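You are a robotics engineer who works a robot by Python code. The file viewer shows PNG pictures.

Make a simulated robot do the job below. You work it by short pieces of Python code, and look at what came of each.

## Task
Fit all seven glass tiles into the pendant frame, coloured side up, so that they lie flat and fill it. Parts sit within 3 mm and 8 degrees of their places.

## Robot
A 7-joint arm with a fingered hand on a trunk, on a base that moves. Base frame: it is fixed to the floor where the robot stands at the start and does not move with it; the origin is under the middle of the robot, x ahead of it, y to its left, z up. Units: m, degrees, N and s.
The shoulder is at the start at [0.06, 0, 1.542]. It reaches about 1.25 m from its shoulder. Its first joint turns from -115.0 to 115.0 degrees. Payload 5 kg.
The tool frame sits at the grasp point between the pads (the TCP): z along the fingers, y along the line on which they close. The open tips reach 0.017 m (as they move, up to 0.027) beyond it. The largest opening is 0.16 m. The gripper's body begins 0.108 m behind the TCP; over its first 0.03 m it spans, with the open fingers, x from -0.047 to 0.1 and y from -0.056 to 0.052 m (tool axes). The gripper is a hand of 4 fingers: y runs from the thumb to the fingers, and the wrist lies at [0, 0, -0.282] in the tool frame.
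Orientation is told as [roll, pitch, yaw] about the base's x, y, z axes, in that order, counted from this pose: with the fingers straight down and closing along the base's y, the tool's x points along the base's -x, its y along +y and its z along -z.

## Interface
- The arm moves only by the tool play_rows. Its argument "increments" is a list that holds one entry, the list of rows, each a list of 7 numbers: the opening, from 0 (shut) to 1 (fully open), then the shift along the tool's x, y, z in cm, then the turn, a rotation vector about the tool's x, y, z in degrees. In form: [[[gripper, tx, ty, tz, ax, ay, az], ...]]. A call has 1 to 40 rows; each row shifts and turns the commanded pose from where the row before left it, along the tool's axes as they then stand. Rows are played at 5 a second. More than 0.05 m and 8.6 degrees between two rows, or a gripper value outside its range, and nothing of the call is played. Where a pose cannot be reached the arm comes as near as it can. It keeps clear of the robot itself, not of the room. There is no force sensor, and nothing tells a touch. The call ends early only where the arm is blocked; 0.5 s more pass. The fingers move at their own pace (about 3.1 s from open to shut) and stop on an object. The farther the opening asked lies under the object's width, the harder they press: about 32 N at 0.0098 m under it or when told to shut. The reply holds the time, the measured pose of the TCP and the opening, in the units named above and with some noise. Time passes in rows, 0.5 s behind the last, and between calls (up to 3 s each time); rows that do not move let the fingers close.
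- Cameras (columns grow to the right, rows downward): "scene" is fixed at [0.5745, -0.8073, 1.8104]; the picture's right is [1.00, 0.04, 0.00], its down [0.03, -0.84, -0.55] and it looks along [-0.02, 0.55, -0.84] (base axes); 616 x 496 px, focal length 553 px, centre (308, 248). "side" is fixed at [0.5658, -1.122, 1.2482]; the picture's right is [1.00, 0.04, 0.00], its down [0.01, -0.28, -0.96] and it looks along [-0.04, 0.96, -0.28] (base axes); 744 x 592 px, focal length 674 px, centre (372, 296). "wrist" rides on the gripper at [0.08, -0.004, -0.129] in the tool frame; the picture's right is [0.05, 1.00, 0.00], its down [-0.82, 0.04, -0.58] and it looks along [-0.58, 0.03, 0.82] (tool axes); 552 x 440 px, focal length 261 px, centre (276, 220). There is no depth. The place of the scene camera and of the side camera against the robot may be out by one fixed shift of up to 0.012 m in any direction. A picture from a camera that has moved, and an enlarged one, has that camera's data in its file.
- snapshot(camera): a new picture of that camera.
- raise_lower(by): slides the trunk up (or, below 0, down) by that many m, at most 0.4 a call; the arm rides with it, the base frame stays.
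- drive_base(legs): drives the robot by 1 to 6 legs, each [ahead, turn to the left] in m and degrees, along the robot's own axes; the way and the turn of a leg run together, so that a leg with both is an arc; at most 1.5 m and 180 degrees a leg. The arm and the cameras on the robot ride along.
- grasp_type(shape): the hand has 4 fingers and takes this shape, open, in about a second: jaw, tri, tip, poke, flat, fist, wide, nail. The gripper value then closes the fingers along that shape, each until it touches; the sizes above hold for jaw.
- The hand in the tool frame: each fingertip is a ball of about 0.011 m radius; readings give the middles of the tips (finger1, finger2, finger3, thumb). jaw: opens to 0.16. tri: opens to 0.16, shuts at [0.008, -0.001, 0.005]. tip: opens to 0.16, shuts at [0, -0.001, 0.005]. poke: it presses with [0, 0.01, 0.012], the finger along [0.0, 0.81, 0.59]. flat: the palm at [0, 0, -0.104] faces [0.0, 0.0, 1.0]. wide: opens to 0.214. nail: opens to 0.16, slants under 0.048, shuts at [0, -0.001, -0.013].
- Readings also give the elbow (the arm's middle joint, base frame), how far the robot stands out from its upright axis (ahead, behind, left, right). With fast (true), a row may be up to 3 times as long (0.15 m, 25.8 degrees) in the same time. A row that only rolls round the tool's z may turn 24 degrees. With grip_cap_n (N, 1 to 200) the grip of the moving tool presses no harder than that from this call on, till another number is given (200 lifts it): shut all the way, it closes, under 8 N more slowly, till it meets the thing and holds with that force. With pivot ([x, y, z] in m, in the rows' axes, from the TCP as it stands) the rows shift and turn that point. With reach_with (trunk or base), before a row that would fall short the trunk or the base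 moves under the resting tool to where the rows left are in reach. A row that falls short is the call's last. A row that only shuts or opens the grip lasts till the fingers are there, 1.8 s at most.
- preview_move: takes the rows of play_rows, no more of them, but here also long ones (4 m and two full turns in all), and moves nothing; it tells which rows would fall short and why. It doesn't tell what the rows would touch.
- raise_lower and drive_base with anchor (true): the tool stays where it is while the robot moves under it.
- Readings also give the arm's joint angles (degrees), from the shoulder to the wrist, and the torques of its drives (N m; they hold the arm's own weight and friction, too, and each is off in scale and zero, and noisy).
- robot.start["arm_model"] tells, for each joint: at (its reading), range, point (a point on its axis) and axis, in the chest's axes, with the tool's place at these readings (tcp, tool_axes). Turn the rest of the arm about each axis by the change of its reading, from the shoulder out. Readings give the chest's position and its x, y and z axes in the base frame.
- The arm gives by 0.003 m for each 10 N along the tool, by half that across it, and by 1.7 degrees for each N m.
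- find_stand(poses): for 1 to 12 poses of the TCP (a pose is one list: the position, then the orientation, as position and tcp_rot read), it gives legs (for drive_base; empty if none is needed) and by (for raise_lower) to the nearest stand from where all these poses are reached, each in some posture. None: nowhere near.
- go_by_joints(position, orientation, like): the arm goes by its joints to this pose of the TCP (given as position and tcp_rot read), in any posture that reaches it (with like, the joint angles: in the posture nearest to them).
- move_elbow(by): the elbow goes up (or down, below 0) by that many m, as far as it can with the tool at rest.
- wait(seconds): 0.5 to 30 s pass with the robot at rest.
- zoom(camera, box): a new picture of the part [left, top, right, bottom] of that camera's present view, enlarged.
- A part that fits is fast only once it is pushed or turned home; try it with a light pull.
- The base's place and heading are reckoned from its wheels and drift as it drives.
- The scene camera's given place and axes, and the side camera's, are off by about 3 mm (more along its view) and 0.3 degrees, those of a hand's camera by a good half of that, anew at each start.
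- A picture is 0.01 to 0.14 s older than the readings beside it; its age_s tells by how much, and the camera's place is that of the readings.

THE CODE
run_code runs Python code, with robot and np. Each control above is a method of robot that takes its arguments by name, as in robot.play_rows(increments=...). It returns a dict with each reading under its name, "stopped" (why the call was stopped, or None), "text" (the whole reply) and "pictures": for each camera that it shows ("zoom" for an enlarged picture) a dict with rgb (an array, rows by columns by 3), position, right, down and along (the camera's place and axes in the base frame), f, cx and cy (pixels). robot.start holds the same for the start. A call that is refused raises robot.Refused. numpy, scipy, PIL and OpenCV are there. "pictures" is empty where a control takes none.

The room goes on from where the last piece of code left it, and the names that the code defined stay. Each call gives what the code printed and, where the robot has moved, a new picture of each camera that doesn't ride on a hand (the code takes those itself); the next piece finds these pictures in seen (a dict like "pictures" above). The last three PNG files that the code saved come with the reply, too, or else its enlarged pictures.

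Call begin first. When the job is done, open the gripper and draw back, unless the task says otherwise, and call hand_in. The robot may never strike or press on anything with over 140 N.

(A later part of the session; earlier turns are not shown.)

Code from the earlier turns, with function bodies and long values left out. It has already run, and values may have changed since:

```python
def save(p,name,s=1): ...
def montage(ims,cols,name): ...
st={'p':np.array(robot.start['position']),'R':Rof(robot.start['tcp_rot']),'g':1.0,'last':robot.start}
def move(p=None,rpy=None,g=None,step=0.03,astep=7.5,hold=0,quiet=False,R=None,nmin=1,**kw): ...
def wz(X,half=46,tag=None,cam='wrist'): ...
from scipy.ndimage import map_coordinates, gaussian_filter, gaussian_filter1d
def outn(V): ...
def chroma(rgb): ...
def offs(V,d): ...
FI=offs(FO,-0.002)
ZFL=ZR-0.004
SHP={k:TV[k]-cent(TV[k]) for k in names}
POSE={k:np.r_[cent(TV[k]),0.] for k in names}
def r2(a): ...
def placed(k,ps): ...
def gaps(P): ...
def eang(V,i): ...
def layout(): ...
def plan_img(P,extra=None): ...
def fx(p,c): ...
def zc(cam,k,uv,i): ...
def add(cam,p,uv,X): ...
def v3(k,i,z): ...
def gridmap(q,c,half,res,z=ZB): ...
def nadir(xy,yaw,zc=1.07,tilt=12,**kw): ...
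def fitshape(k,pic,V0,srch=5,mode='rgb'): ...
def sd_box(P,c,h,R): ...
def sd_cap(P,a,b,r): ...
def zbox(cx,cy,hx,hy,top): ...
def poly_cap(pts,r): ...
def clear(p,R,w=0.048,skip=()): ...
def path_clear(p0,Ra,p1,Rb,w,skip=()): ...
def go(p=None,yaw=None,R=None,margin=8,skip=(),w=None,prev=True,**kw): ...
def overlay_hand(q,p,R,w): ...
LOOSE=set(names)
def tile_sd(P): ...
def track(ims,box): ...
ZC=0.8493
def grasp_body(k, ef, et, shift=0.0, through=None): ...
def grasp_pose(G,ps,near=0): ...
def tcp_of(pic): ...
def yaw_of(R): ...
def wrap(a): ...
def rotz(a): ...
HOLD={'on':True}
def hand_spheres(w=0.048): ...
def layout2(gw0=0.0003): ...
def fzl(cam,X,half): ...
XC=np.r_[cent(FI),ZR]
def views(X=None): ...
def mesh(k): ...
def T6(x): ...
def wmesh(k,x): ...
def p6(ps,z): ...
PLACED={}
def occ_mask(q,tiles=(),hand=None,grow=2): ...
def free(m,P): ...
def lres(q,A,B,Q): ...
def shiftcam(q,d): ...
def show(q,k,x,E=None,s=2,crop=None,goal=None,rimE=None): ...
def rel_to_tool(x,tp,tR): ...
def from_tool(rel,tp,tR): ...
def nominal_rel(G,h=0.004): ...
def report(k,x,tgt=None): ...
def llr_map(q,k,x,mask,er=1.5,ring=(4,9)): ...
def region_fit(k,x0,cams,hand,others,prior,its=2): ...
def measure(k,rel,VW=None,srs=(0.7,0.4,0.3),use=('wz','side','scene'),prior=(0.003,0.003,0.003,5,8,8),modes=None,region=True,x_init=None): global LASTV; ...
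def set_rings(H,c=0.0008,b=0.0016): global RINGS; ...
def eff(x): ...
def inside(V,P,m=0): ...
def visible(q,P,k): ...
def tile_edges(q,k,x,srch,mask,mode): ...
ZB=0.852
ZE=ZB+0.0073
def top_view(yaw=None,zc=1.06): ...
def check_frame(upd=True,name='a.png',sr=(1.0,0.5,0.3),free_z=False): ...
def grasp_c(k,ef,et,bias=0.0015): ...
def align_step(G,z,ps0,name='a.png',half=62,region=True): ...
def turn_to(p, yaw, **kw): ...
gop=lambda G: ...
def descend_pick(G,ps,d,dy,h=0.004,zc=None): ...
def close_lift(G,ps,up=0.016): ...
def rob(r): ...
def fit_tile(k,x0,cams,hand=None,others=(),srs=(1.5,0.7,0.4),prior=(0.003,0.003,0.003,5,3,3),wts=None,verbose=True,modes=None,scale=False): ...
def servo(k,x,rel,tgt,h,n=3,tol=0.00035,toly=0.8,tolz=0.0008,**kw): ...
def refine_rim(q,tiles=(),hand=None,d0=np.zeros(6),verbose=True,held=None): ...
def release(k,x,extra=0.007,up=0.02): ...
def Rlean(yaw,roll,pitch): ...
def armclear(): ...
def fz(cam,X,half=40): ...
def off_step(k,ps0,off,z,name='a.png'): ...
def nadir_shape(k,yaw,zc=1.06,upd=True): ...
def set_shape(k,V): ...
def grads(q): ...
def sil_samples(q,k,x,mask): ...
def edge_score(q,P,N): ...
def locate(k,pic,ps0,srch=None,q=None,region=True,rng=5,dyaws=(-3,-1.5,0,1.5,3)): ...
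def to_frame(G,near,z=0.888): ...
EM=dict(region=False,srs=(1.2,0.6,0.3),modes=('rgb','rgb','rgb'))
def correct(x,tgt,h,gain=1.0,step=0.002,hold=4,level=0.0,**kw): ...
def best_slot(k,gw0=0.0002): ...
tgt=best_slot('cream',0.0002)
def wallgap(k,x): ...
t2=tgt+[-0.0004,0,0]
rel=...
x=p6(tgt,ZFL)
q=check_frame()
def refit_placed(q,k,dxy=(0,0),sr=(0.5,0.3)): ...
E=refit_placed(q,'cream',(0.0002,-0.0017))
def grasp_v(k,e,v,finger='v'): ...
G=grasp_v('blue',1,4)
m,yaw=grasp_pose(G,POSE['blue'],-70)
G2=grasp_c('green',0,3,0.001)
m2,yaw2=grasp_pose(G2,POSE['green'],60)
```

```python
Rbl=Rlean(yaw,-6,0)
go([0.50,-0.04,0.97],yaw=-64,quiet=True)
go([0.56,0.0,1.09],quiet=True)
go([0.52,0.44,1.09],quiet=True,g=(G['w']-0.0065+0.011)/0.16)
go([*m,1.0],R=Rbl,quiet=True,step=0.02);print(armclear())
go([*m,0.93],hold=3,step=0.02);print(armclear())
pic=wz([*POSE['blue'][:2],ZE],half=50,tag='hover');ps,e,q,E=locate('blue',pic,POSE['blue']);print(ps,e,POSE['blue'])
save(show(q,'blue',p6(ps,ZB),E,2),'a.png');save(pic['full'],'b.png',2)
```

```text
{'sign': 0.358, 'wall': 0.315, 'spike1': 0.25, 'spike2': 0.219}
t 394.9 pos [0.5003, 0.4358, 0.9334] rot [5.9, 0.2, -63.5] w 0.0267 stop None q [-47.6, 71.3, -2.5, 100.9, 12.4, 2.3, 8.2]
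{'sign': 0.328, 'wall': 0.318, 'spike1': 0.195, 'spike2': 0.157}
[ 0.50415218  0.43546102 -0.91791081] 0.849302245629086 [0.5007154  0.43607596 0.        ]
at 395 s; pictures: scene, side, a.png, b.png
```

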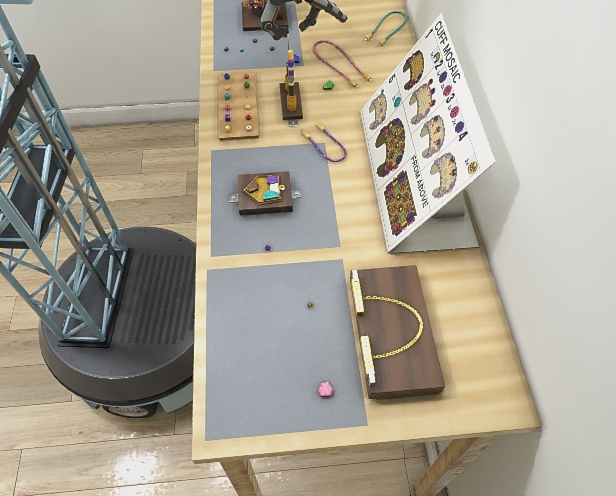

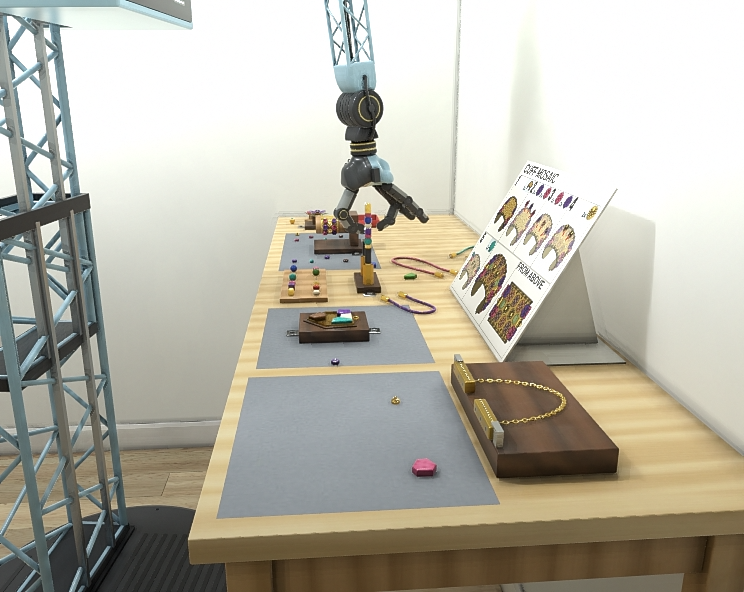

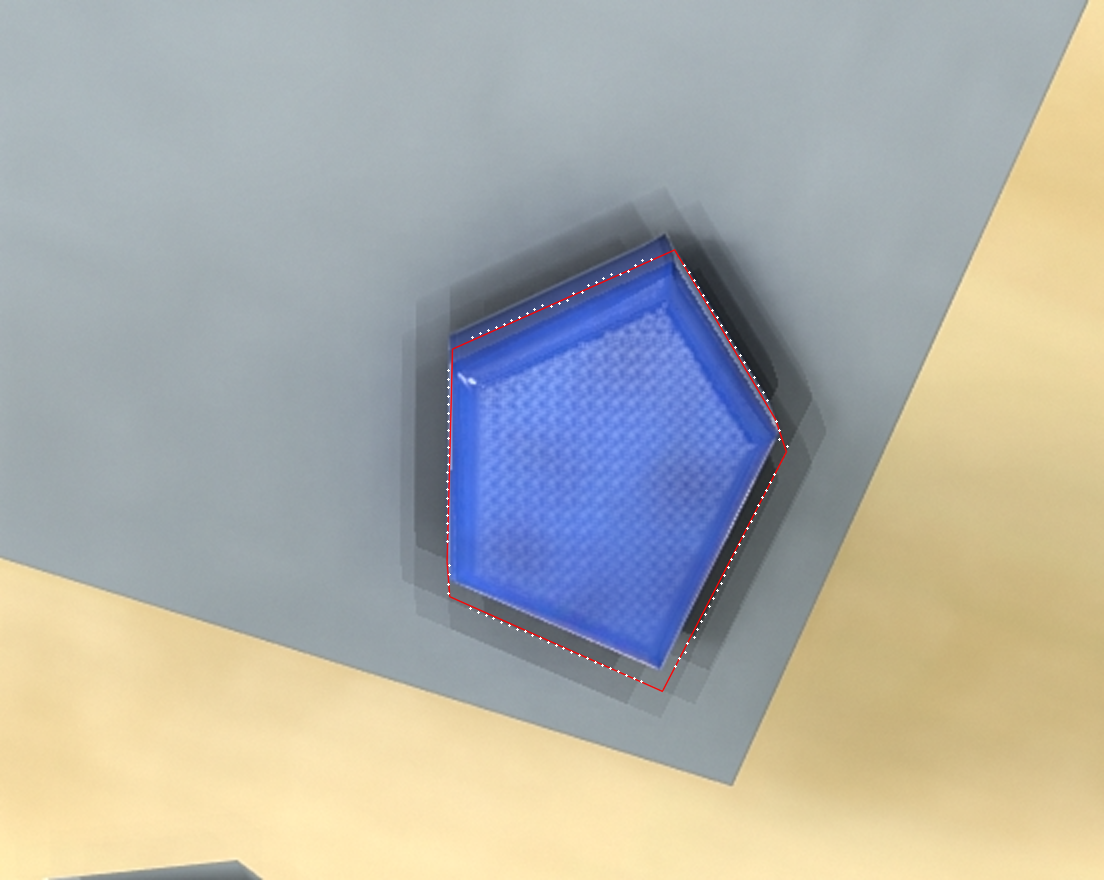

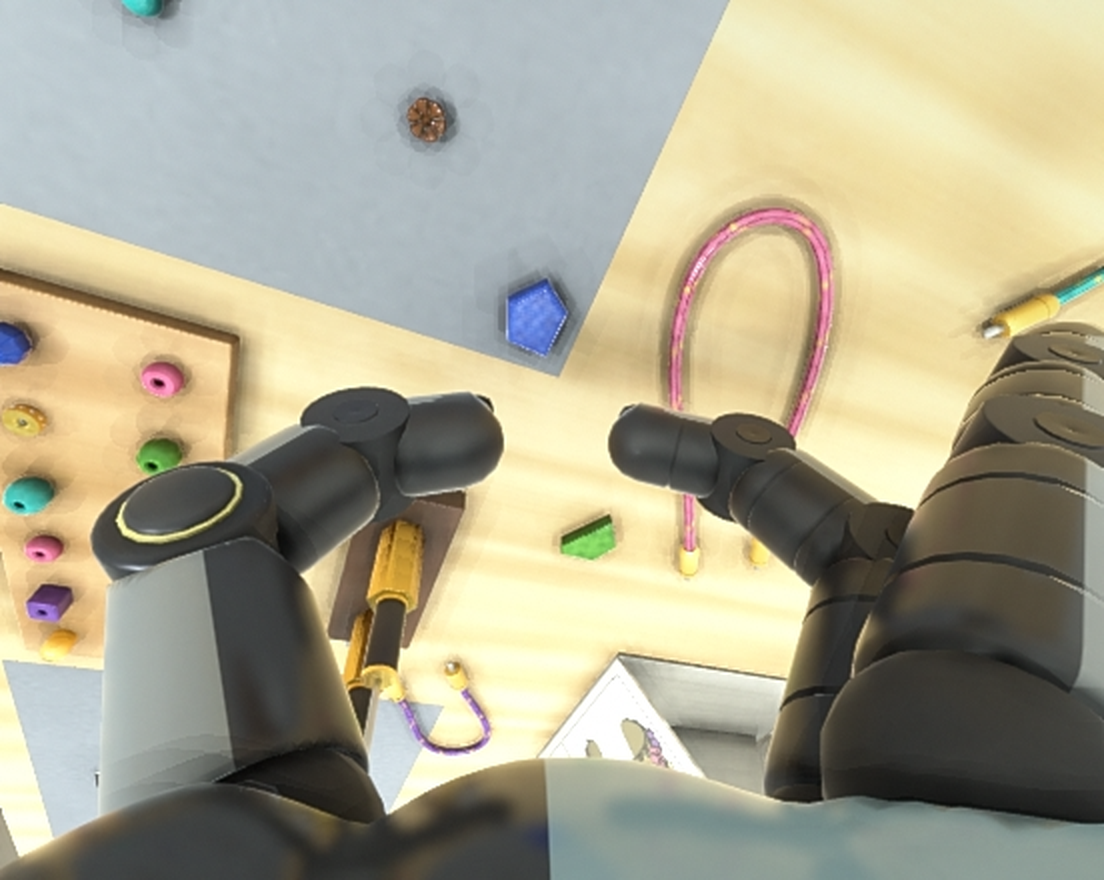

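```python
def grads(q):
    key='_g'+GM['m']
    if key not in q:
        f=gaussian_filter((q['rgb'] if GM['m']=='rgb' else 2*chroma(q['rgb'])).astype(np.float32),(1.2,1.2,0));q[key]=(np.gradient(f,axis=1),np.gradient(f,axis=0))
    return q[key]
GM={'m':'chroma'}
off=m-POSE['blue'][:2]
go(st['p']+[0.003,0,-0.055],hold=3,step=0.012,skip=('tiles',),quiet=True)
ps,d=off_step('blue',ps,off,ZC+0.013)
move(st['p']+d,step=0.004,hold=3,quiet=True)
ps,d=off_step('blue',ps,off,ZC+0.006)
move(st['p']+d*[0.8,0.8,1],step=0.003,hold=3,quiet=True)
ps,d=off_step('blue',ps,off,ZC+0.003)
move(st['p']+d*[0.6,0.6,0.8],step=0.002,hold=3)
ps,d=off_step('blue',ps,off,ZC+0.003)
save(fz('side',[0.55,0.44,0.87],45),'b.png',1.5)
```

```text
tile [0.5014 0.4348 0.0357] fit 0.52 tcp [0.5047 0.4375 0.876 ] err [ -4.1   0.6 -14.3]
tile [0.5034 0.4344 1.113 ] fit 0.87 tcp [0.5019 0.4398 0.8639] err [ 0.7 -2.  -8.2]
tile [0.5018 0.4373 0.356 ] fit 0.87 tcp [0.5002 0.4403 0.8554] err [ 0.7  0.3 -2.4]
t 400.3 pos [0.5012, 0.4382, 0.8537] rot [5.9, 0.2, -63.5] w 0.0267 stop None q [-47.4, 80.2, -2.1, 93.4, 12.4, 0.9, 8.4]
tile [0.5013 0.4364 0.2928] fit 0.44 tcp [0.5018 0.4395 0.8527] err [-1.3  0.2 -0.9]
at 400 s; pictures: scene, side, a.png, b.png
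```

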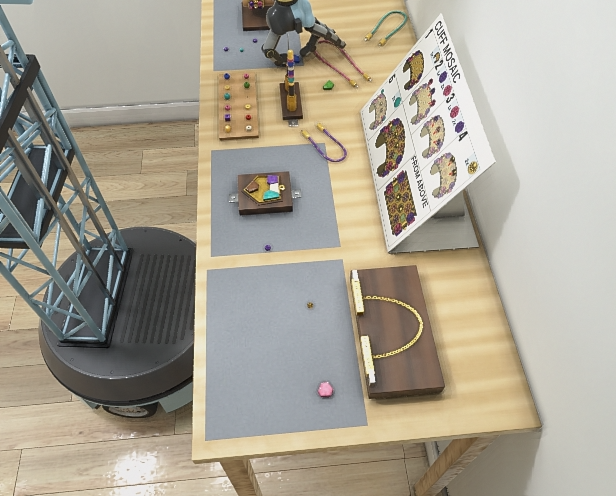

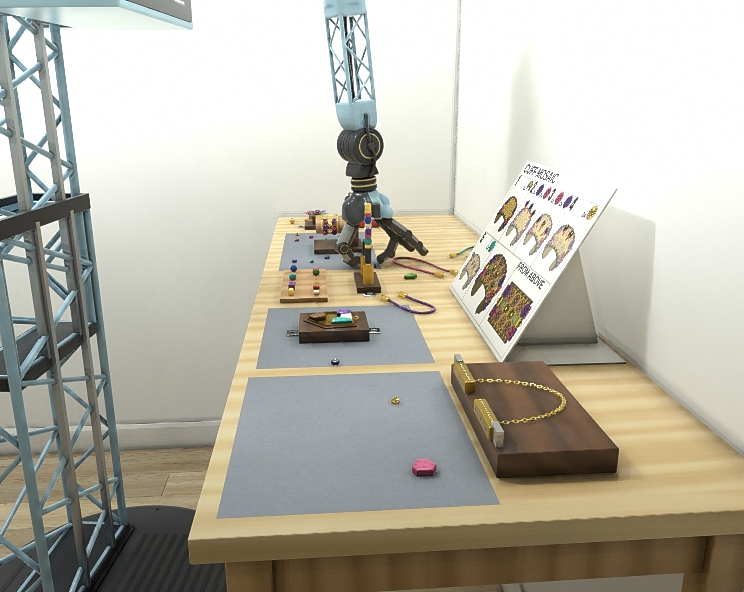

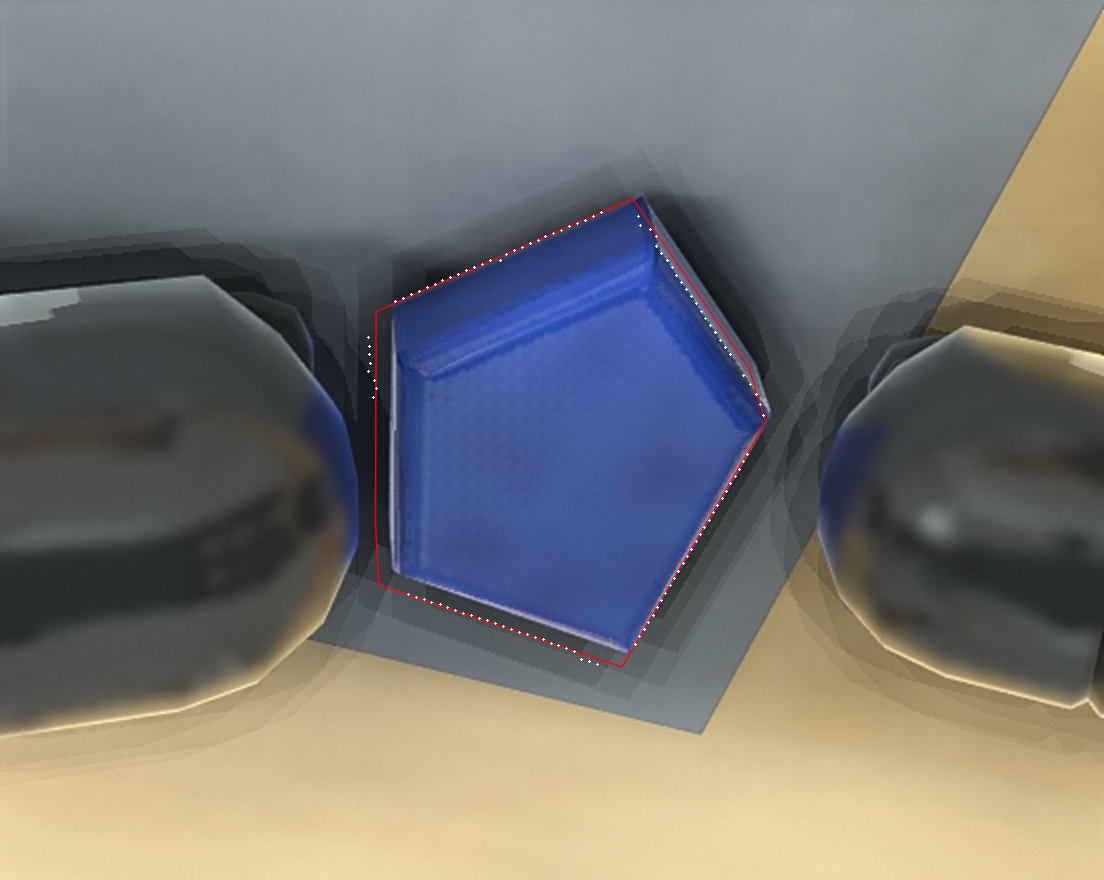

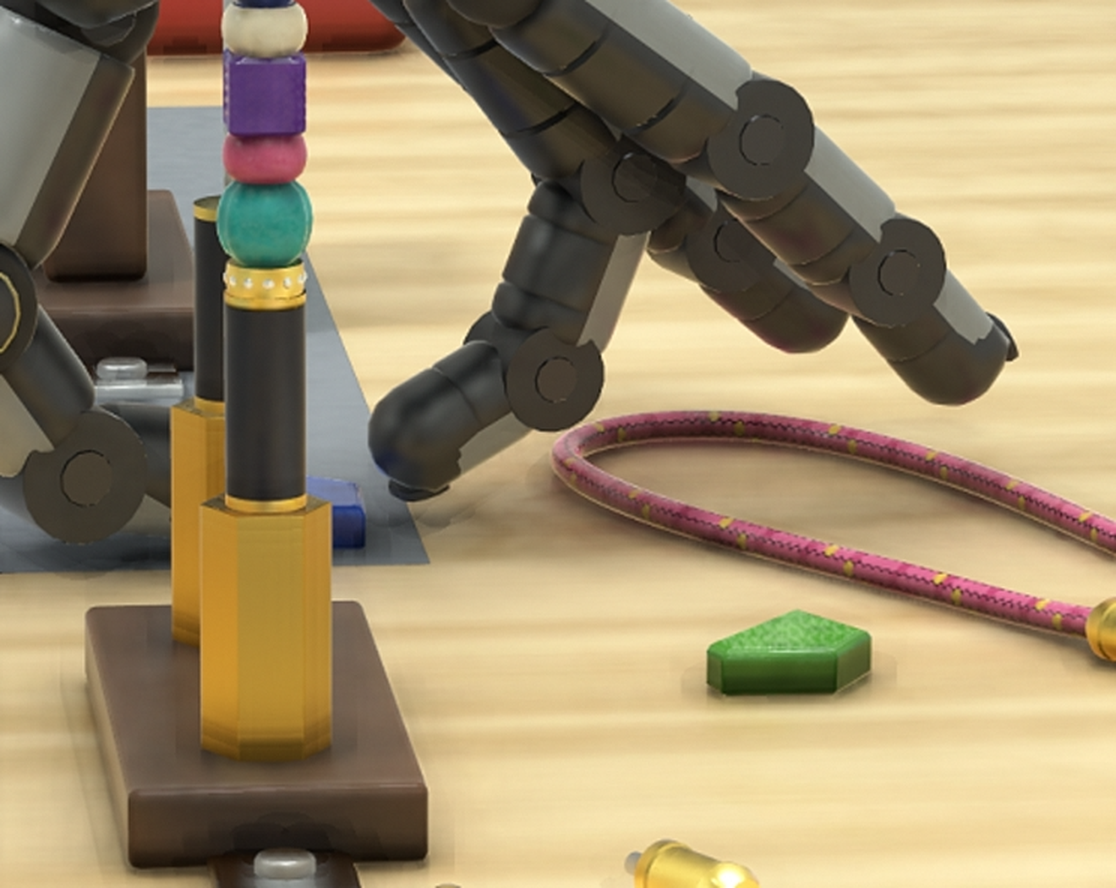

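```python
move(st['p']+[-0.0006,0.0003,-0.0016],step=0.002,hold=3)
s1=fz('side',[0.55,0.44,0.87],45)
r=move(g=0.06,hold=8,grip_cap_n=2);print(r['fingertips']);zpick=r['position'][2]
a=wz([*ps[:2],ZE],half=62,tag='closed');s2=fz('side',[0.55,0.44,0.87],45)
r=move(st['p']+[0,0,0.010],step=0.004,quiet=True)
r=move(st['p']+[0,0,0.010],step=0.004,hold=2,grip_cap_n=3.5);print(r['fingertips']);HOLD['on']=True;HOLD['sp']=[(0.114,-0.007),(0.106,-0.002)]
b=wz(st['p']+[0,0,0.006],half=62,tag='lifted')
montage([a['rgb'],b['rgb']],2,'a.png');montage([s1['rgb'],s2['rgb']],2,'b.png')
```

```text
t 401.2 pos [0.4996, 0.4395, 0.8506] rot [5.9, 0.2, -63.5] w 0.0268 stop None q [-47.5, 80.4, -2.1, 93.3, 12.5, 0.8, 8.4]
t 403.9 pos [0.4996, 0.4395, 0.8507] rot [5.9, 0.2, -63.5] w 0.0177 stop None q [-47.5, 80.4, -2.1, 93.3, 12.5, 0.8, 8.4]
[[0.0296, 0.1148, -0.008], [0.0003, 0.0177, -0.0123], [-0.0304, 0.1148, -0.0068], [-0.0003, -0.0213, -0.0135]]
t 406.2 pos [0.4996, 0.438, 0.8713] rot [5.9, 0.2, -63.5] w 0.0149 stop None q [-47.5, 78.1, -2.1, 95.5, 12.4, 0.9, 8.4]
[[0.0302, 0.1075, -0.0015], [-0.0005, 0.0173, -0.0114], [-0.0293, 0.11, -0.0026], [-0.0003, -0.0213, -0.0135]]
at 406 s; pictures: scene, side, a.png, b.png
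```

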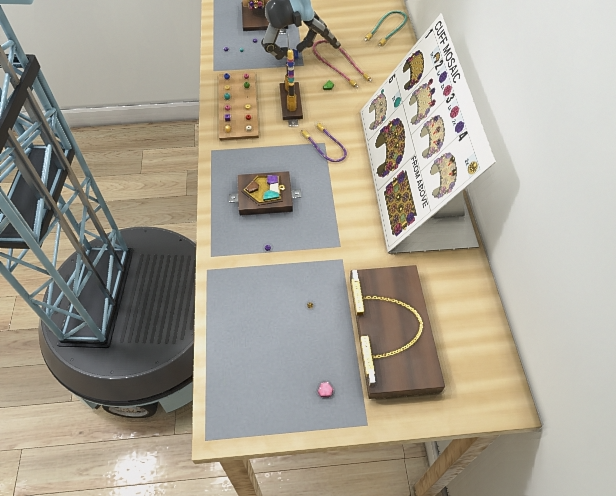

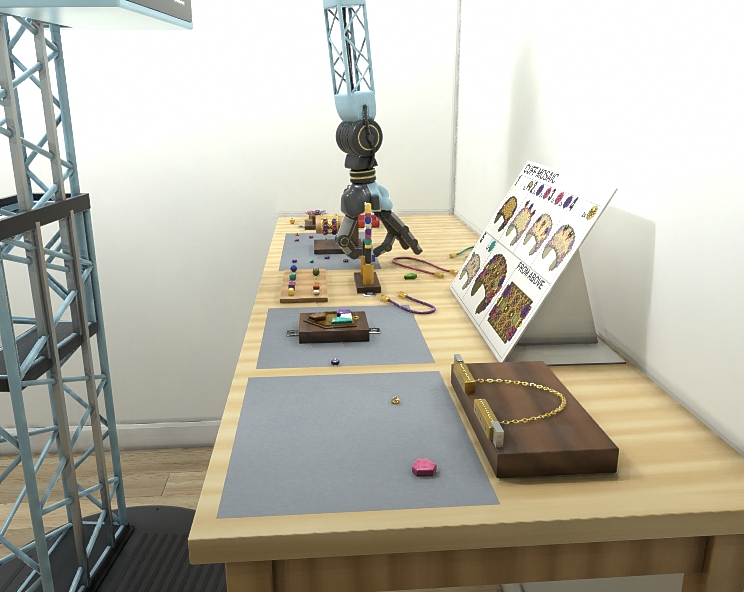

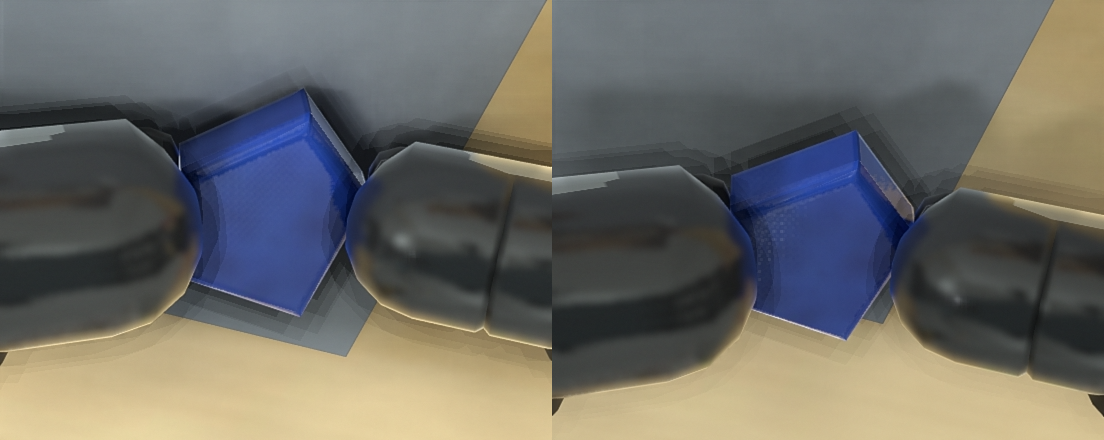

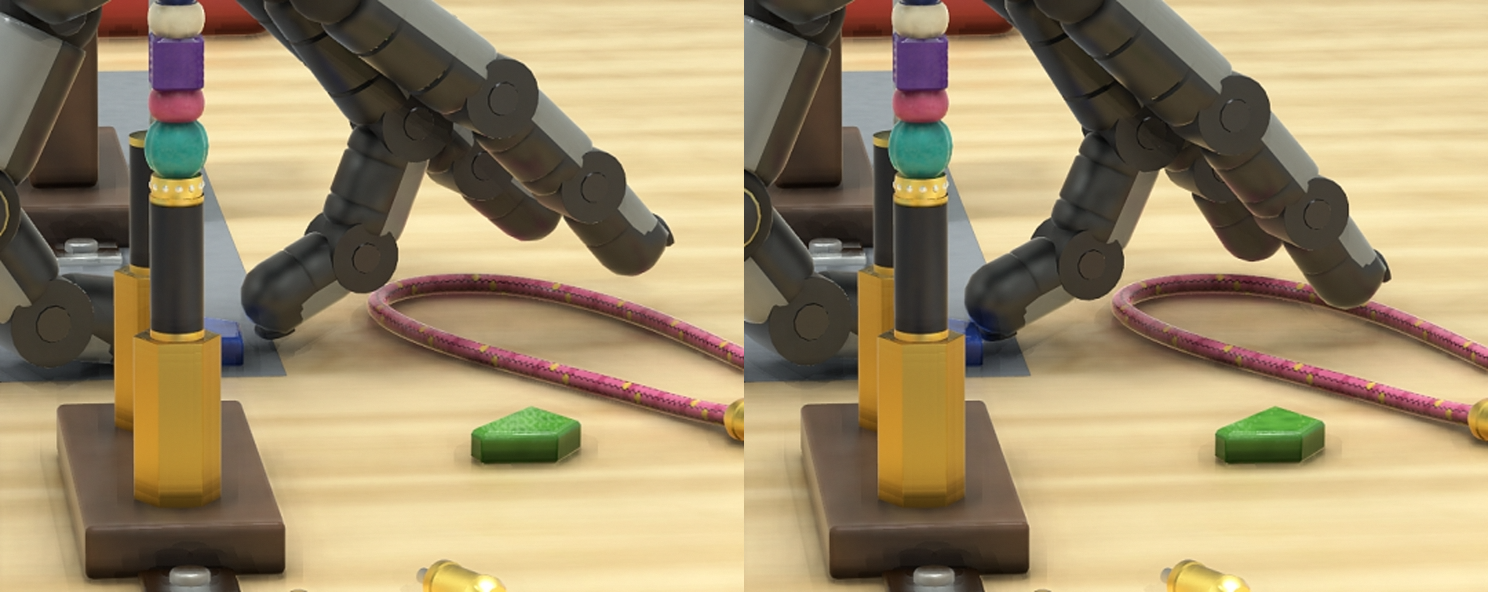

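```python
LOOSE.discard('blue')
go([0.505,0.44,0.92],quiet=True,margin=3,step=0.015)
go([0.52,0.44,1.09],quiet=True,step=0.025)
go([0.56,0.0,1.09],quiet=True)
go([0.48,-0.30,0.96],quiet=True)
Rs=Rlean(-78,-6,0)
go([0.46,-0.42,0.92],R=Rs,quiet=True)
def set_down(k,zpick,g,off,ang):
    go([*st['p'][:2],0.866],hold=2,step=0.012,margin=3,grip_cap_n=2,quiet=True)
    r=move(st['p']+[0,0,zpick+0.0035-st['last']['position'][2]],step=0.003,hold=3)
    r=move(st['p']+[0,0,zpick+0.0008-st['last']['position'][2]],step=0.002,hold=3)
    c=np.array(r['position'][:2])
    move(g=g,hold=4,quiet=True);HOLD['on']=False
    move(st['p']+[0,0,0.03],step=0.006,quiet=True)
    POSE[k]=np.r_[c-r2(ang)@off,ang];LOOSE.add(k)
set_down('blue',zpick,0.155,off,-14.)
Vn,pic=nadir_shape('blue',-78)
```

```text
t 420.5 pos [0.464, -0.4203, 0.8549] rot [6.0, 0.0, -77.7] w 0.015 stop None q [54.1, 79.8, 6.0, 97.2, -34.5, 0.7, -31.1]
t 421.6 pos [0.4637, -0.4206, 0.8525] rot [6.1, 0.0, -77.7] w 0.017 stop None q [54.1, 80.0, 6.1, 97.0, -34.5, 0.7, -31.1]
blue [  0.46254745  -0.42347055 -13.33151927] 0.39108137113436625
old <98> 17.8 <117> 16.8 <114> 18.2 <88> 21.2 <124> 15.2 532
new <98> 17.5 <117> 16.8 <114> 17.9 <88> 21.0 <124> 15.1 521
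at 427 s; pictures: scene, side, a.png
```

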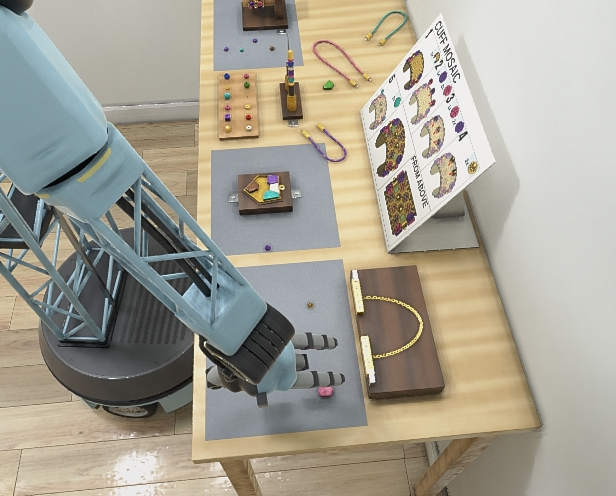

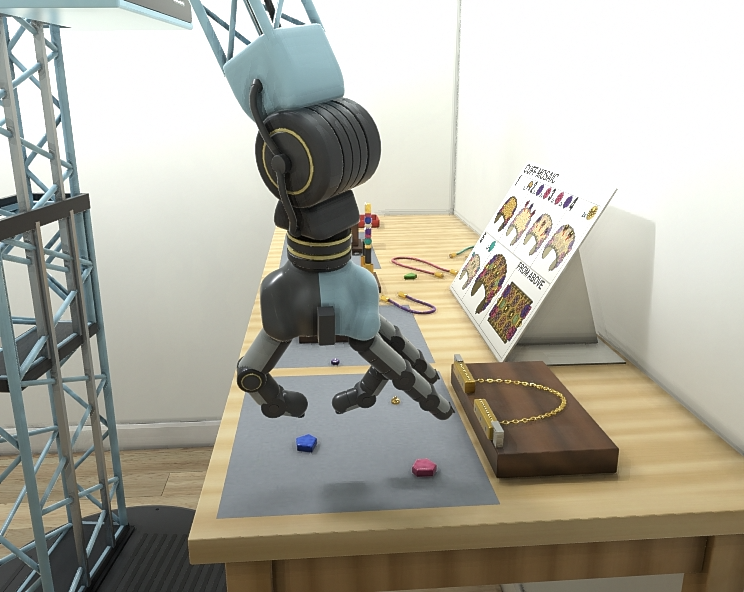

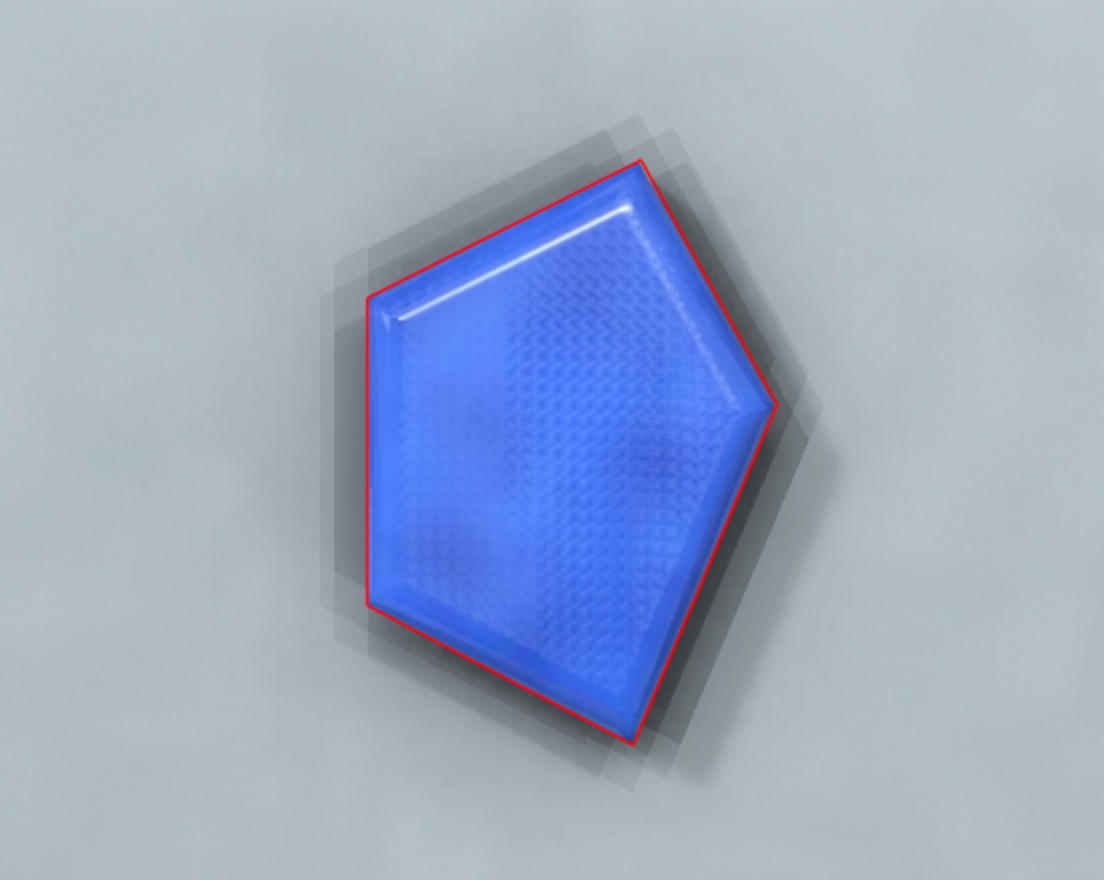

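```python
set_shape('blue',Vn);GOAL=layout();TG=layout2(0.0002)
G=grasp_v('blue',1,4);lat=np.array([-G['ax'][1],G['ax'][0]]);G['mid']=G['mid']-lat*np.sign(G['mid']@lat)*0.0015
m,yaw=grasp_pose(G,POSE['blue'],-80);print(G,m,yaw,grasp_pose(G,TG['blue'],20))
go([*m,0.91],yaw=yaw,g=gop(G),quiet=True);st['yaw']=yaw
go([*m,0.872],hold=3,skip=('tiles',),step=0.012);print(clear(np.r_[m,ZC+0.004],st['R'],0.03,('table',))[:3])
ps,d,dy=align_step(G,ZC+0.009,POSE['blue'])
ps=descend_pick(G,ps,d,dy,h=0.0033)
save(fz('side',[*ps[:2],0.86],40),'c.png',1.5)
```

```text
gap [0.18317719 0.82049052] rms 0.07706618539093471
[[0.14, 0.14], [0.21, 0.14], [0.32, 0.25], [0.02, 0.08], [0.25, 0.28], [0.15, 0.22], [0.21, 0.22], [0.2, 0.23], [0.18, 0.18], [0.28, 0.23], [0.17, 0.07], [0.07, 0.14]]
[[0.79, 0.79], [0.71, 0.72], [0.81, 0.86], [0.89, 0.85], [0.91, 0.94], [0.82, 0.84], [0.68, 0.7], [0.89, 0.76], [0.95, 0.98], [0.72, 0.79], [0.82, 0.82]]
[[0.91, 0.91], [0.87, 0.79], [1.16, 1.1], [0.63, 0.71], [1.06, 1.11], [0.84, 0.89], [0.81, 0.81], [0.8, 0.86], [0.98, 0.98], [1.21, 1.17], [0.96, 0.79], [0.79, 0.87]]
[[0.18, 0.16], [0.19, 0.2], [0.15, 0.17], [0.27, 0.24], [0.2, 0.23], [0.21, 0.25], [0.12, 0.15], [0.26, 0.18], [0.27, 0.32], [0.15, 0.18], [0.21, 0.2]]
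{'k': 'blue', 'mid': array([-0.00013029,  0.00198261]), 'ax': array([0.89831295, 0.43935616]), 'w': np.float64(0.024137789774156655)} [ 0.46276944 -0.4215319 ] -77.26871040885908 (array([ 0.44655081, -0.01042395]), np.float64(22.56864851593346))
t 429.7 pos [0.4676, -0.4221, 0.8755] rot [0.0, 0.0, -77.2] w 0.0296 stop None q [49.4, 77.4, 4.0, 97.0, -34.5, 6.9, -27.1]
[(-2.2, 'tiles', 'tip'), (44.7, 'beads', 'sparetip'), (59.6, 'clamp', 'sparetip')]
tile [  0.4629  -0.4224 -13.5231] fit px 0.59 tcp [ 0.467  -0.4203  0.8756] err mm [ -3.8  -0.2 -17.3] dyaw -0.2
tile [  0.4626  -0.4226 -12.6249] fit px 0.98 tcp [ 0.4622 -0.4208  0.858 ] err mm [ 0.7  0.2 -5.4] dyaw 0.6
tile [  0.4624  -0.4211 -14.4061] fit px 0.88 tcp [ 0.4629 -0.4206  0.8528] err mm [-0.1  1.4 -0.2] dyaw -1.1
  dz -0.41
tile [  0.4627  -0.4255 -11.9121] fit px 0.78 tcp [ 0.4648 -0.4223  0.8531] err mm [-1.8 -1.2 -0.5] dyaw 1.3
  dz -0.5
tile [  0.4631  -0.4221 -14.2963] fit px 1.14 tcp [ 0.4635 -0.4206  0.8518] err mm [-0.   0.4  0.8] dyaw -1.0
  dz 0.11
at 434 s; pictures: scene, side, a.png, c.png
```

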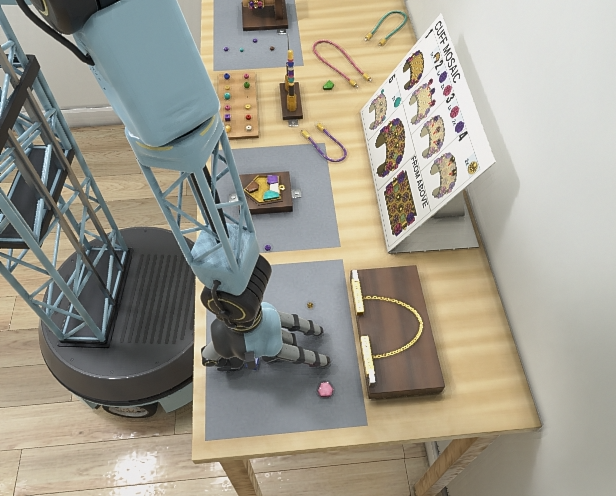

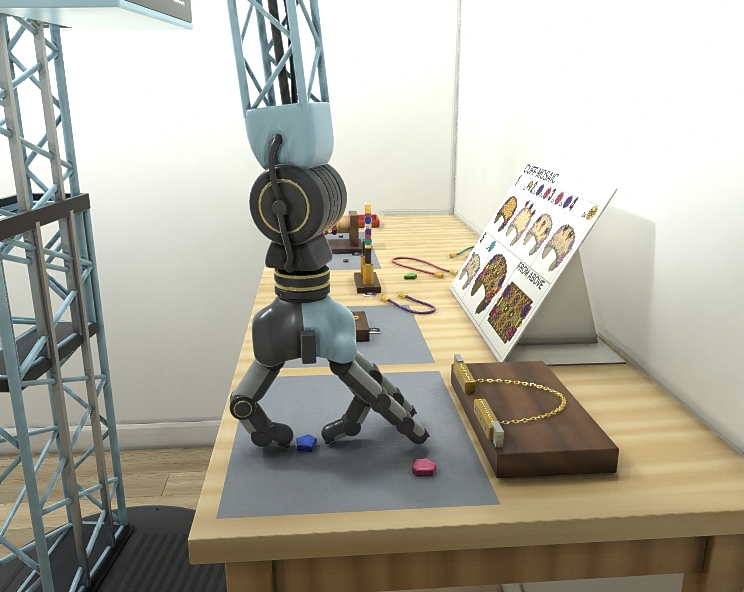

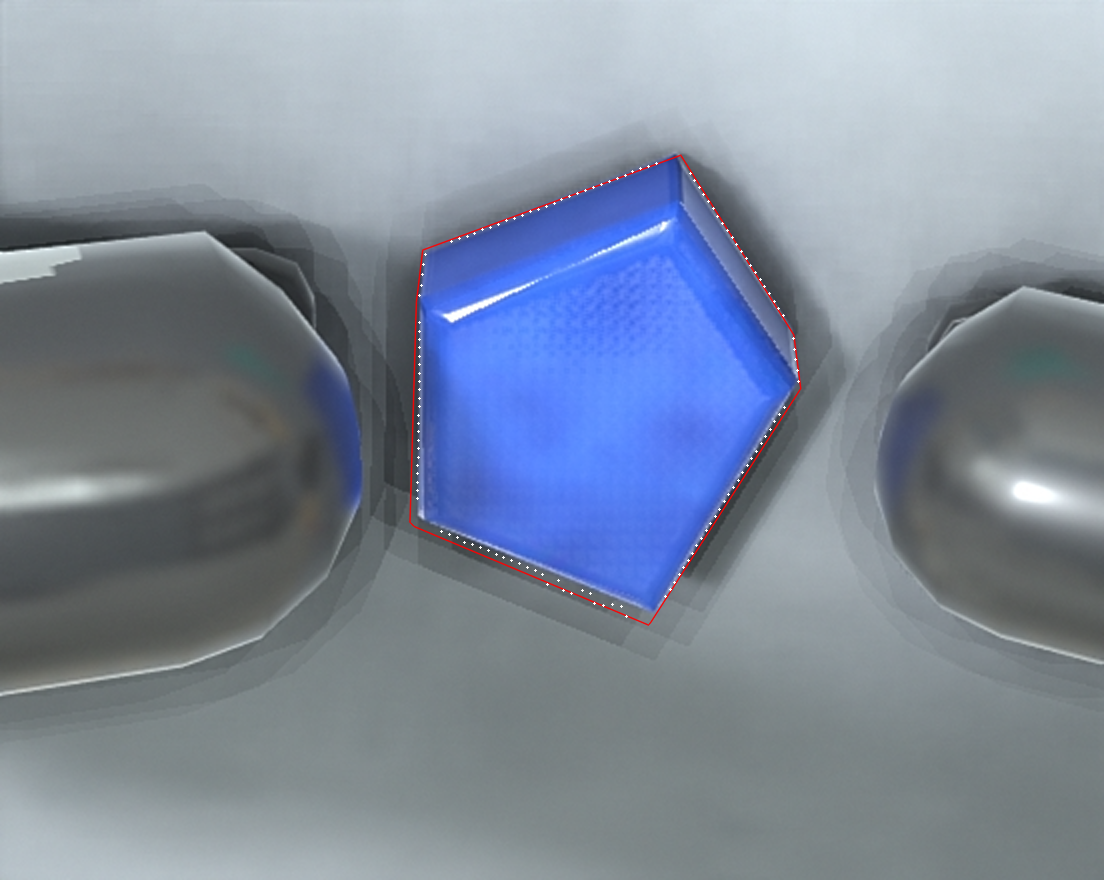

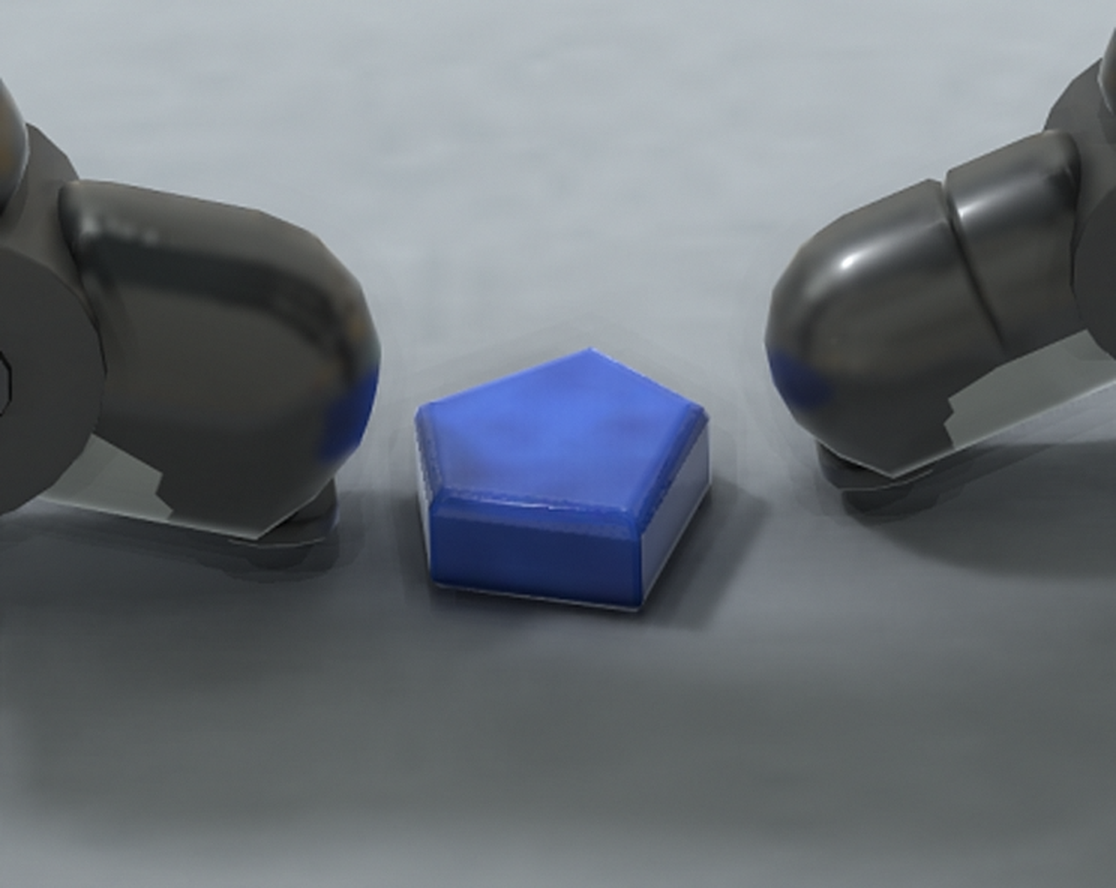

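```python
close_lift(G,ps);LOOSE.discard('blue')
to_frame(G,20,z=0.889)
rel=nominal_rel(G,0.0052);rel=(rel[0],rel[1]+[-0.001,-0.0015,0])
x,rel=measure('blue',rel,srs=(1.2,0.7,0.4,0.3),modes=('chroma','rgb','rgb','rgb'))
```

```text
t 437.0 pos [0.4635, -0.4212, 0.8534] rot [0.0, 0.0, -77.2] w 0.0158 stop None q [49.3, 79.8, 3.5, 95.2, -34.5, 6.1, -27.1]
[[0.0297, 0.1162, -0.0076], [-0.0003, 0.0153, -0.012], [-0.0299, 0.1166, -0.0067], [-0.0005, -0.0246, -0.0143]]
t 438.6 pos [0.4637, -0.4221, 0.868] rot [0.0, 0.0, -77.2] w 0.0146 stop None q [49.4, 78.0, 3.6, 96.7, -34.5, 6.3, -27.1]
[[0.0295, 0.1079, -0.0014], [-0.0002, 0.016, -0.0111], [-0.0299, 0.1059, -0.0017], [-0.0002, -0.0229, -0.0142]]
t 444.1 pos [0.4505, -0.012, 0.9271] rot [0.0, 0.2, 22.7] w 0.0145 stop None q [-18.4, 74.1, -17.7, 126.2, -42.4, -25.6, -59.9]
t 445.5 pos [0.4475, -0.0106, 0.8916] rot [0.1, 0.1, 22.6] w 0.0145 stop None q [-18.8, 78.6, -17.5, 123.1, -40.5, -27.0, -60.0]
rim: n 155 med px 0.17 d mm [-0.14 -0.83  1.11] [ 0.01  0.   -0.06]
blue: err xy [ 3.13 -3.52] yaw -0.14 above floor 15.59 tilt [-3.9 -1.2] wall gaps [3.78, 4.68] | purple [-2.56 -2.62] | brown [0.23 0.33]
blue n [88, 27, 9] med mm 0.028 scale -0.0
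blue: err xy [ 2.97 -3.34] yaw 0.26 above floor 15.40 tilt [-2.3  0.2] wall gaps [3.52, 4.42] | purple [-2.44 -2.38] | brown [0.28 0.26]
tcp [ 0.4483 -0.0119  0.8933] in hand mm [-2.24 -2.92  2.75] was [-2.84 -2.25  2.5 ] turn [ 2.   1.1 -0.3]
at 446 s; pictures: scene, side, b.png, a.png
```

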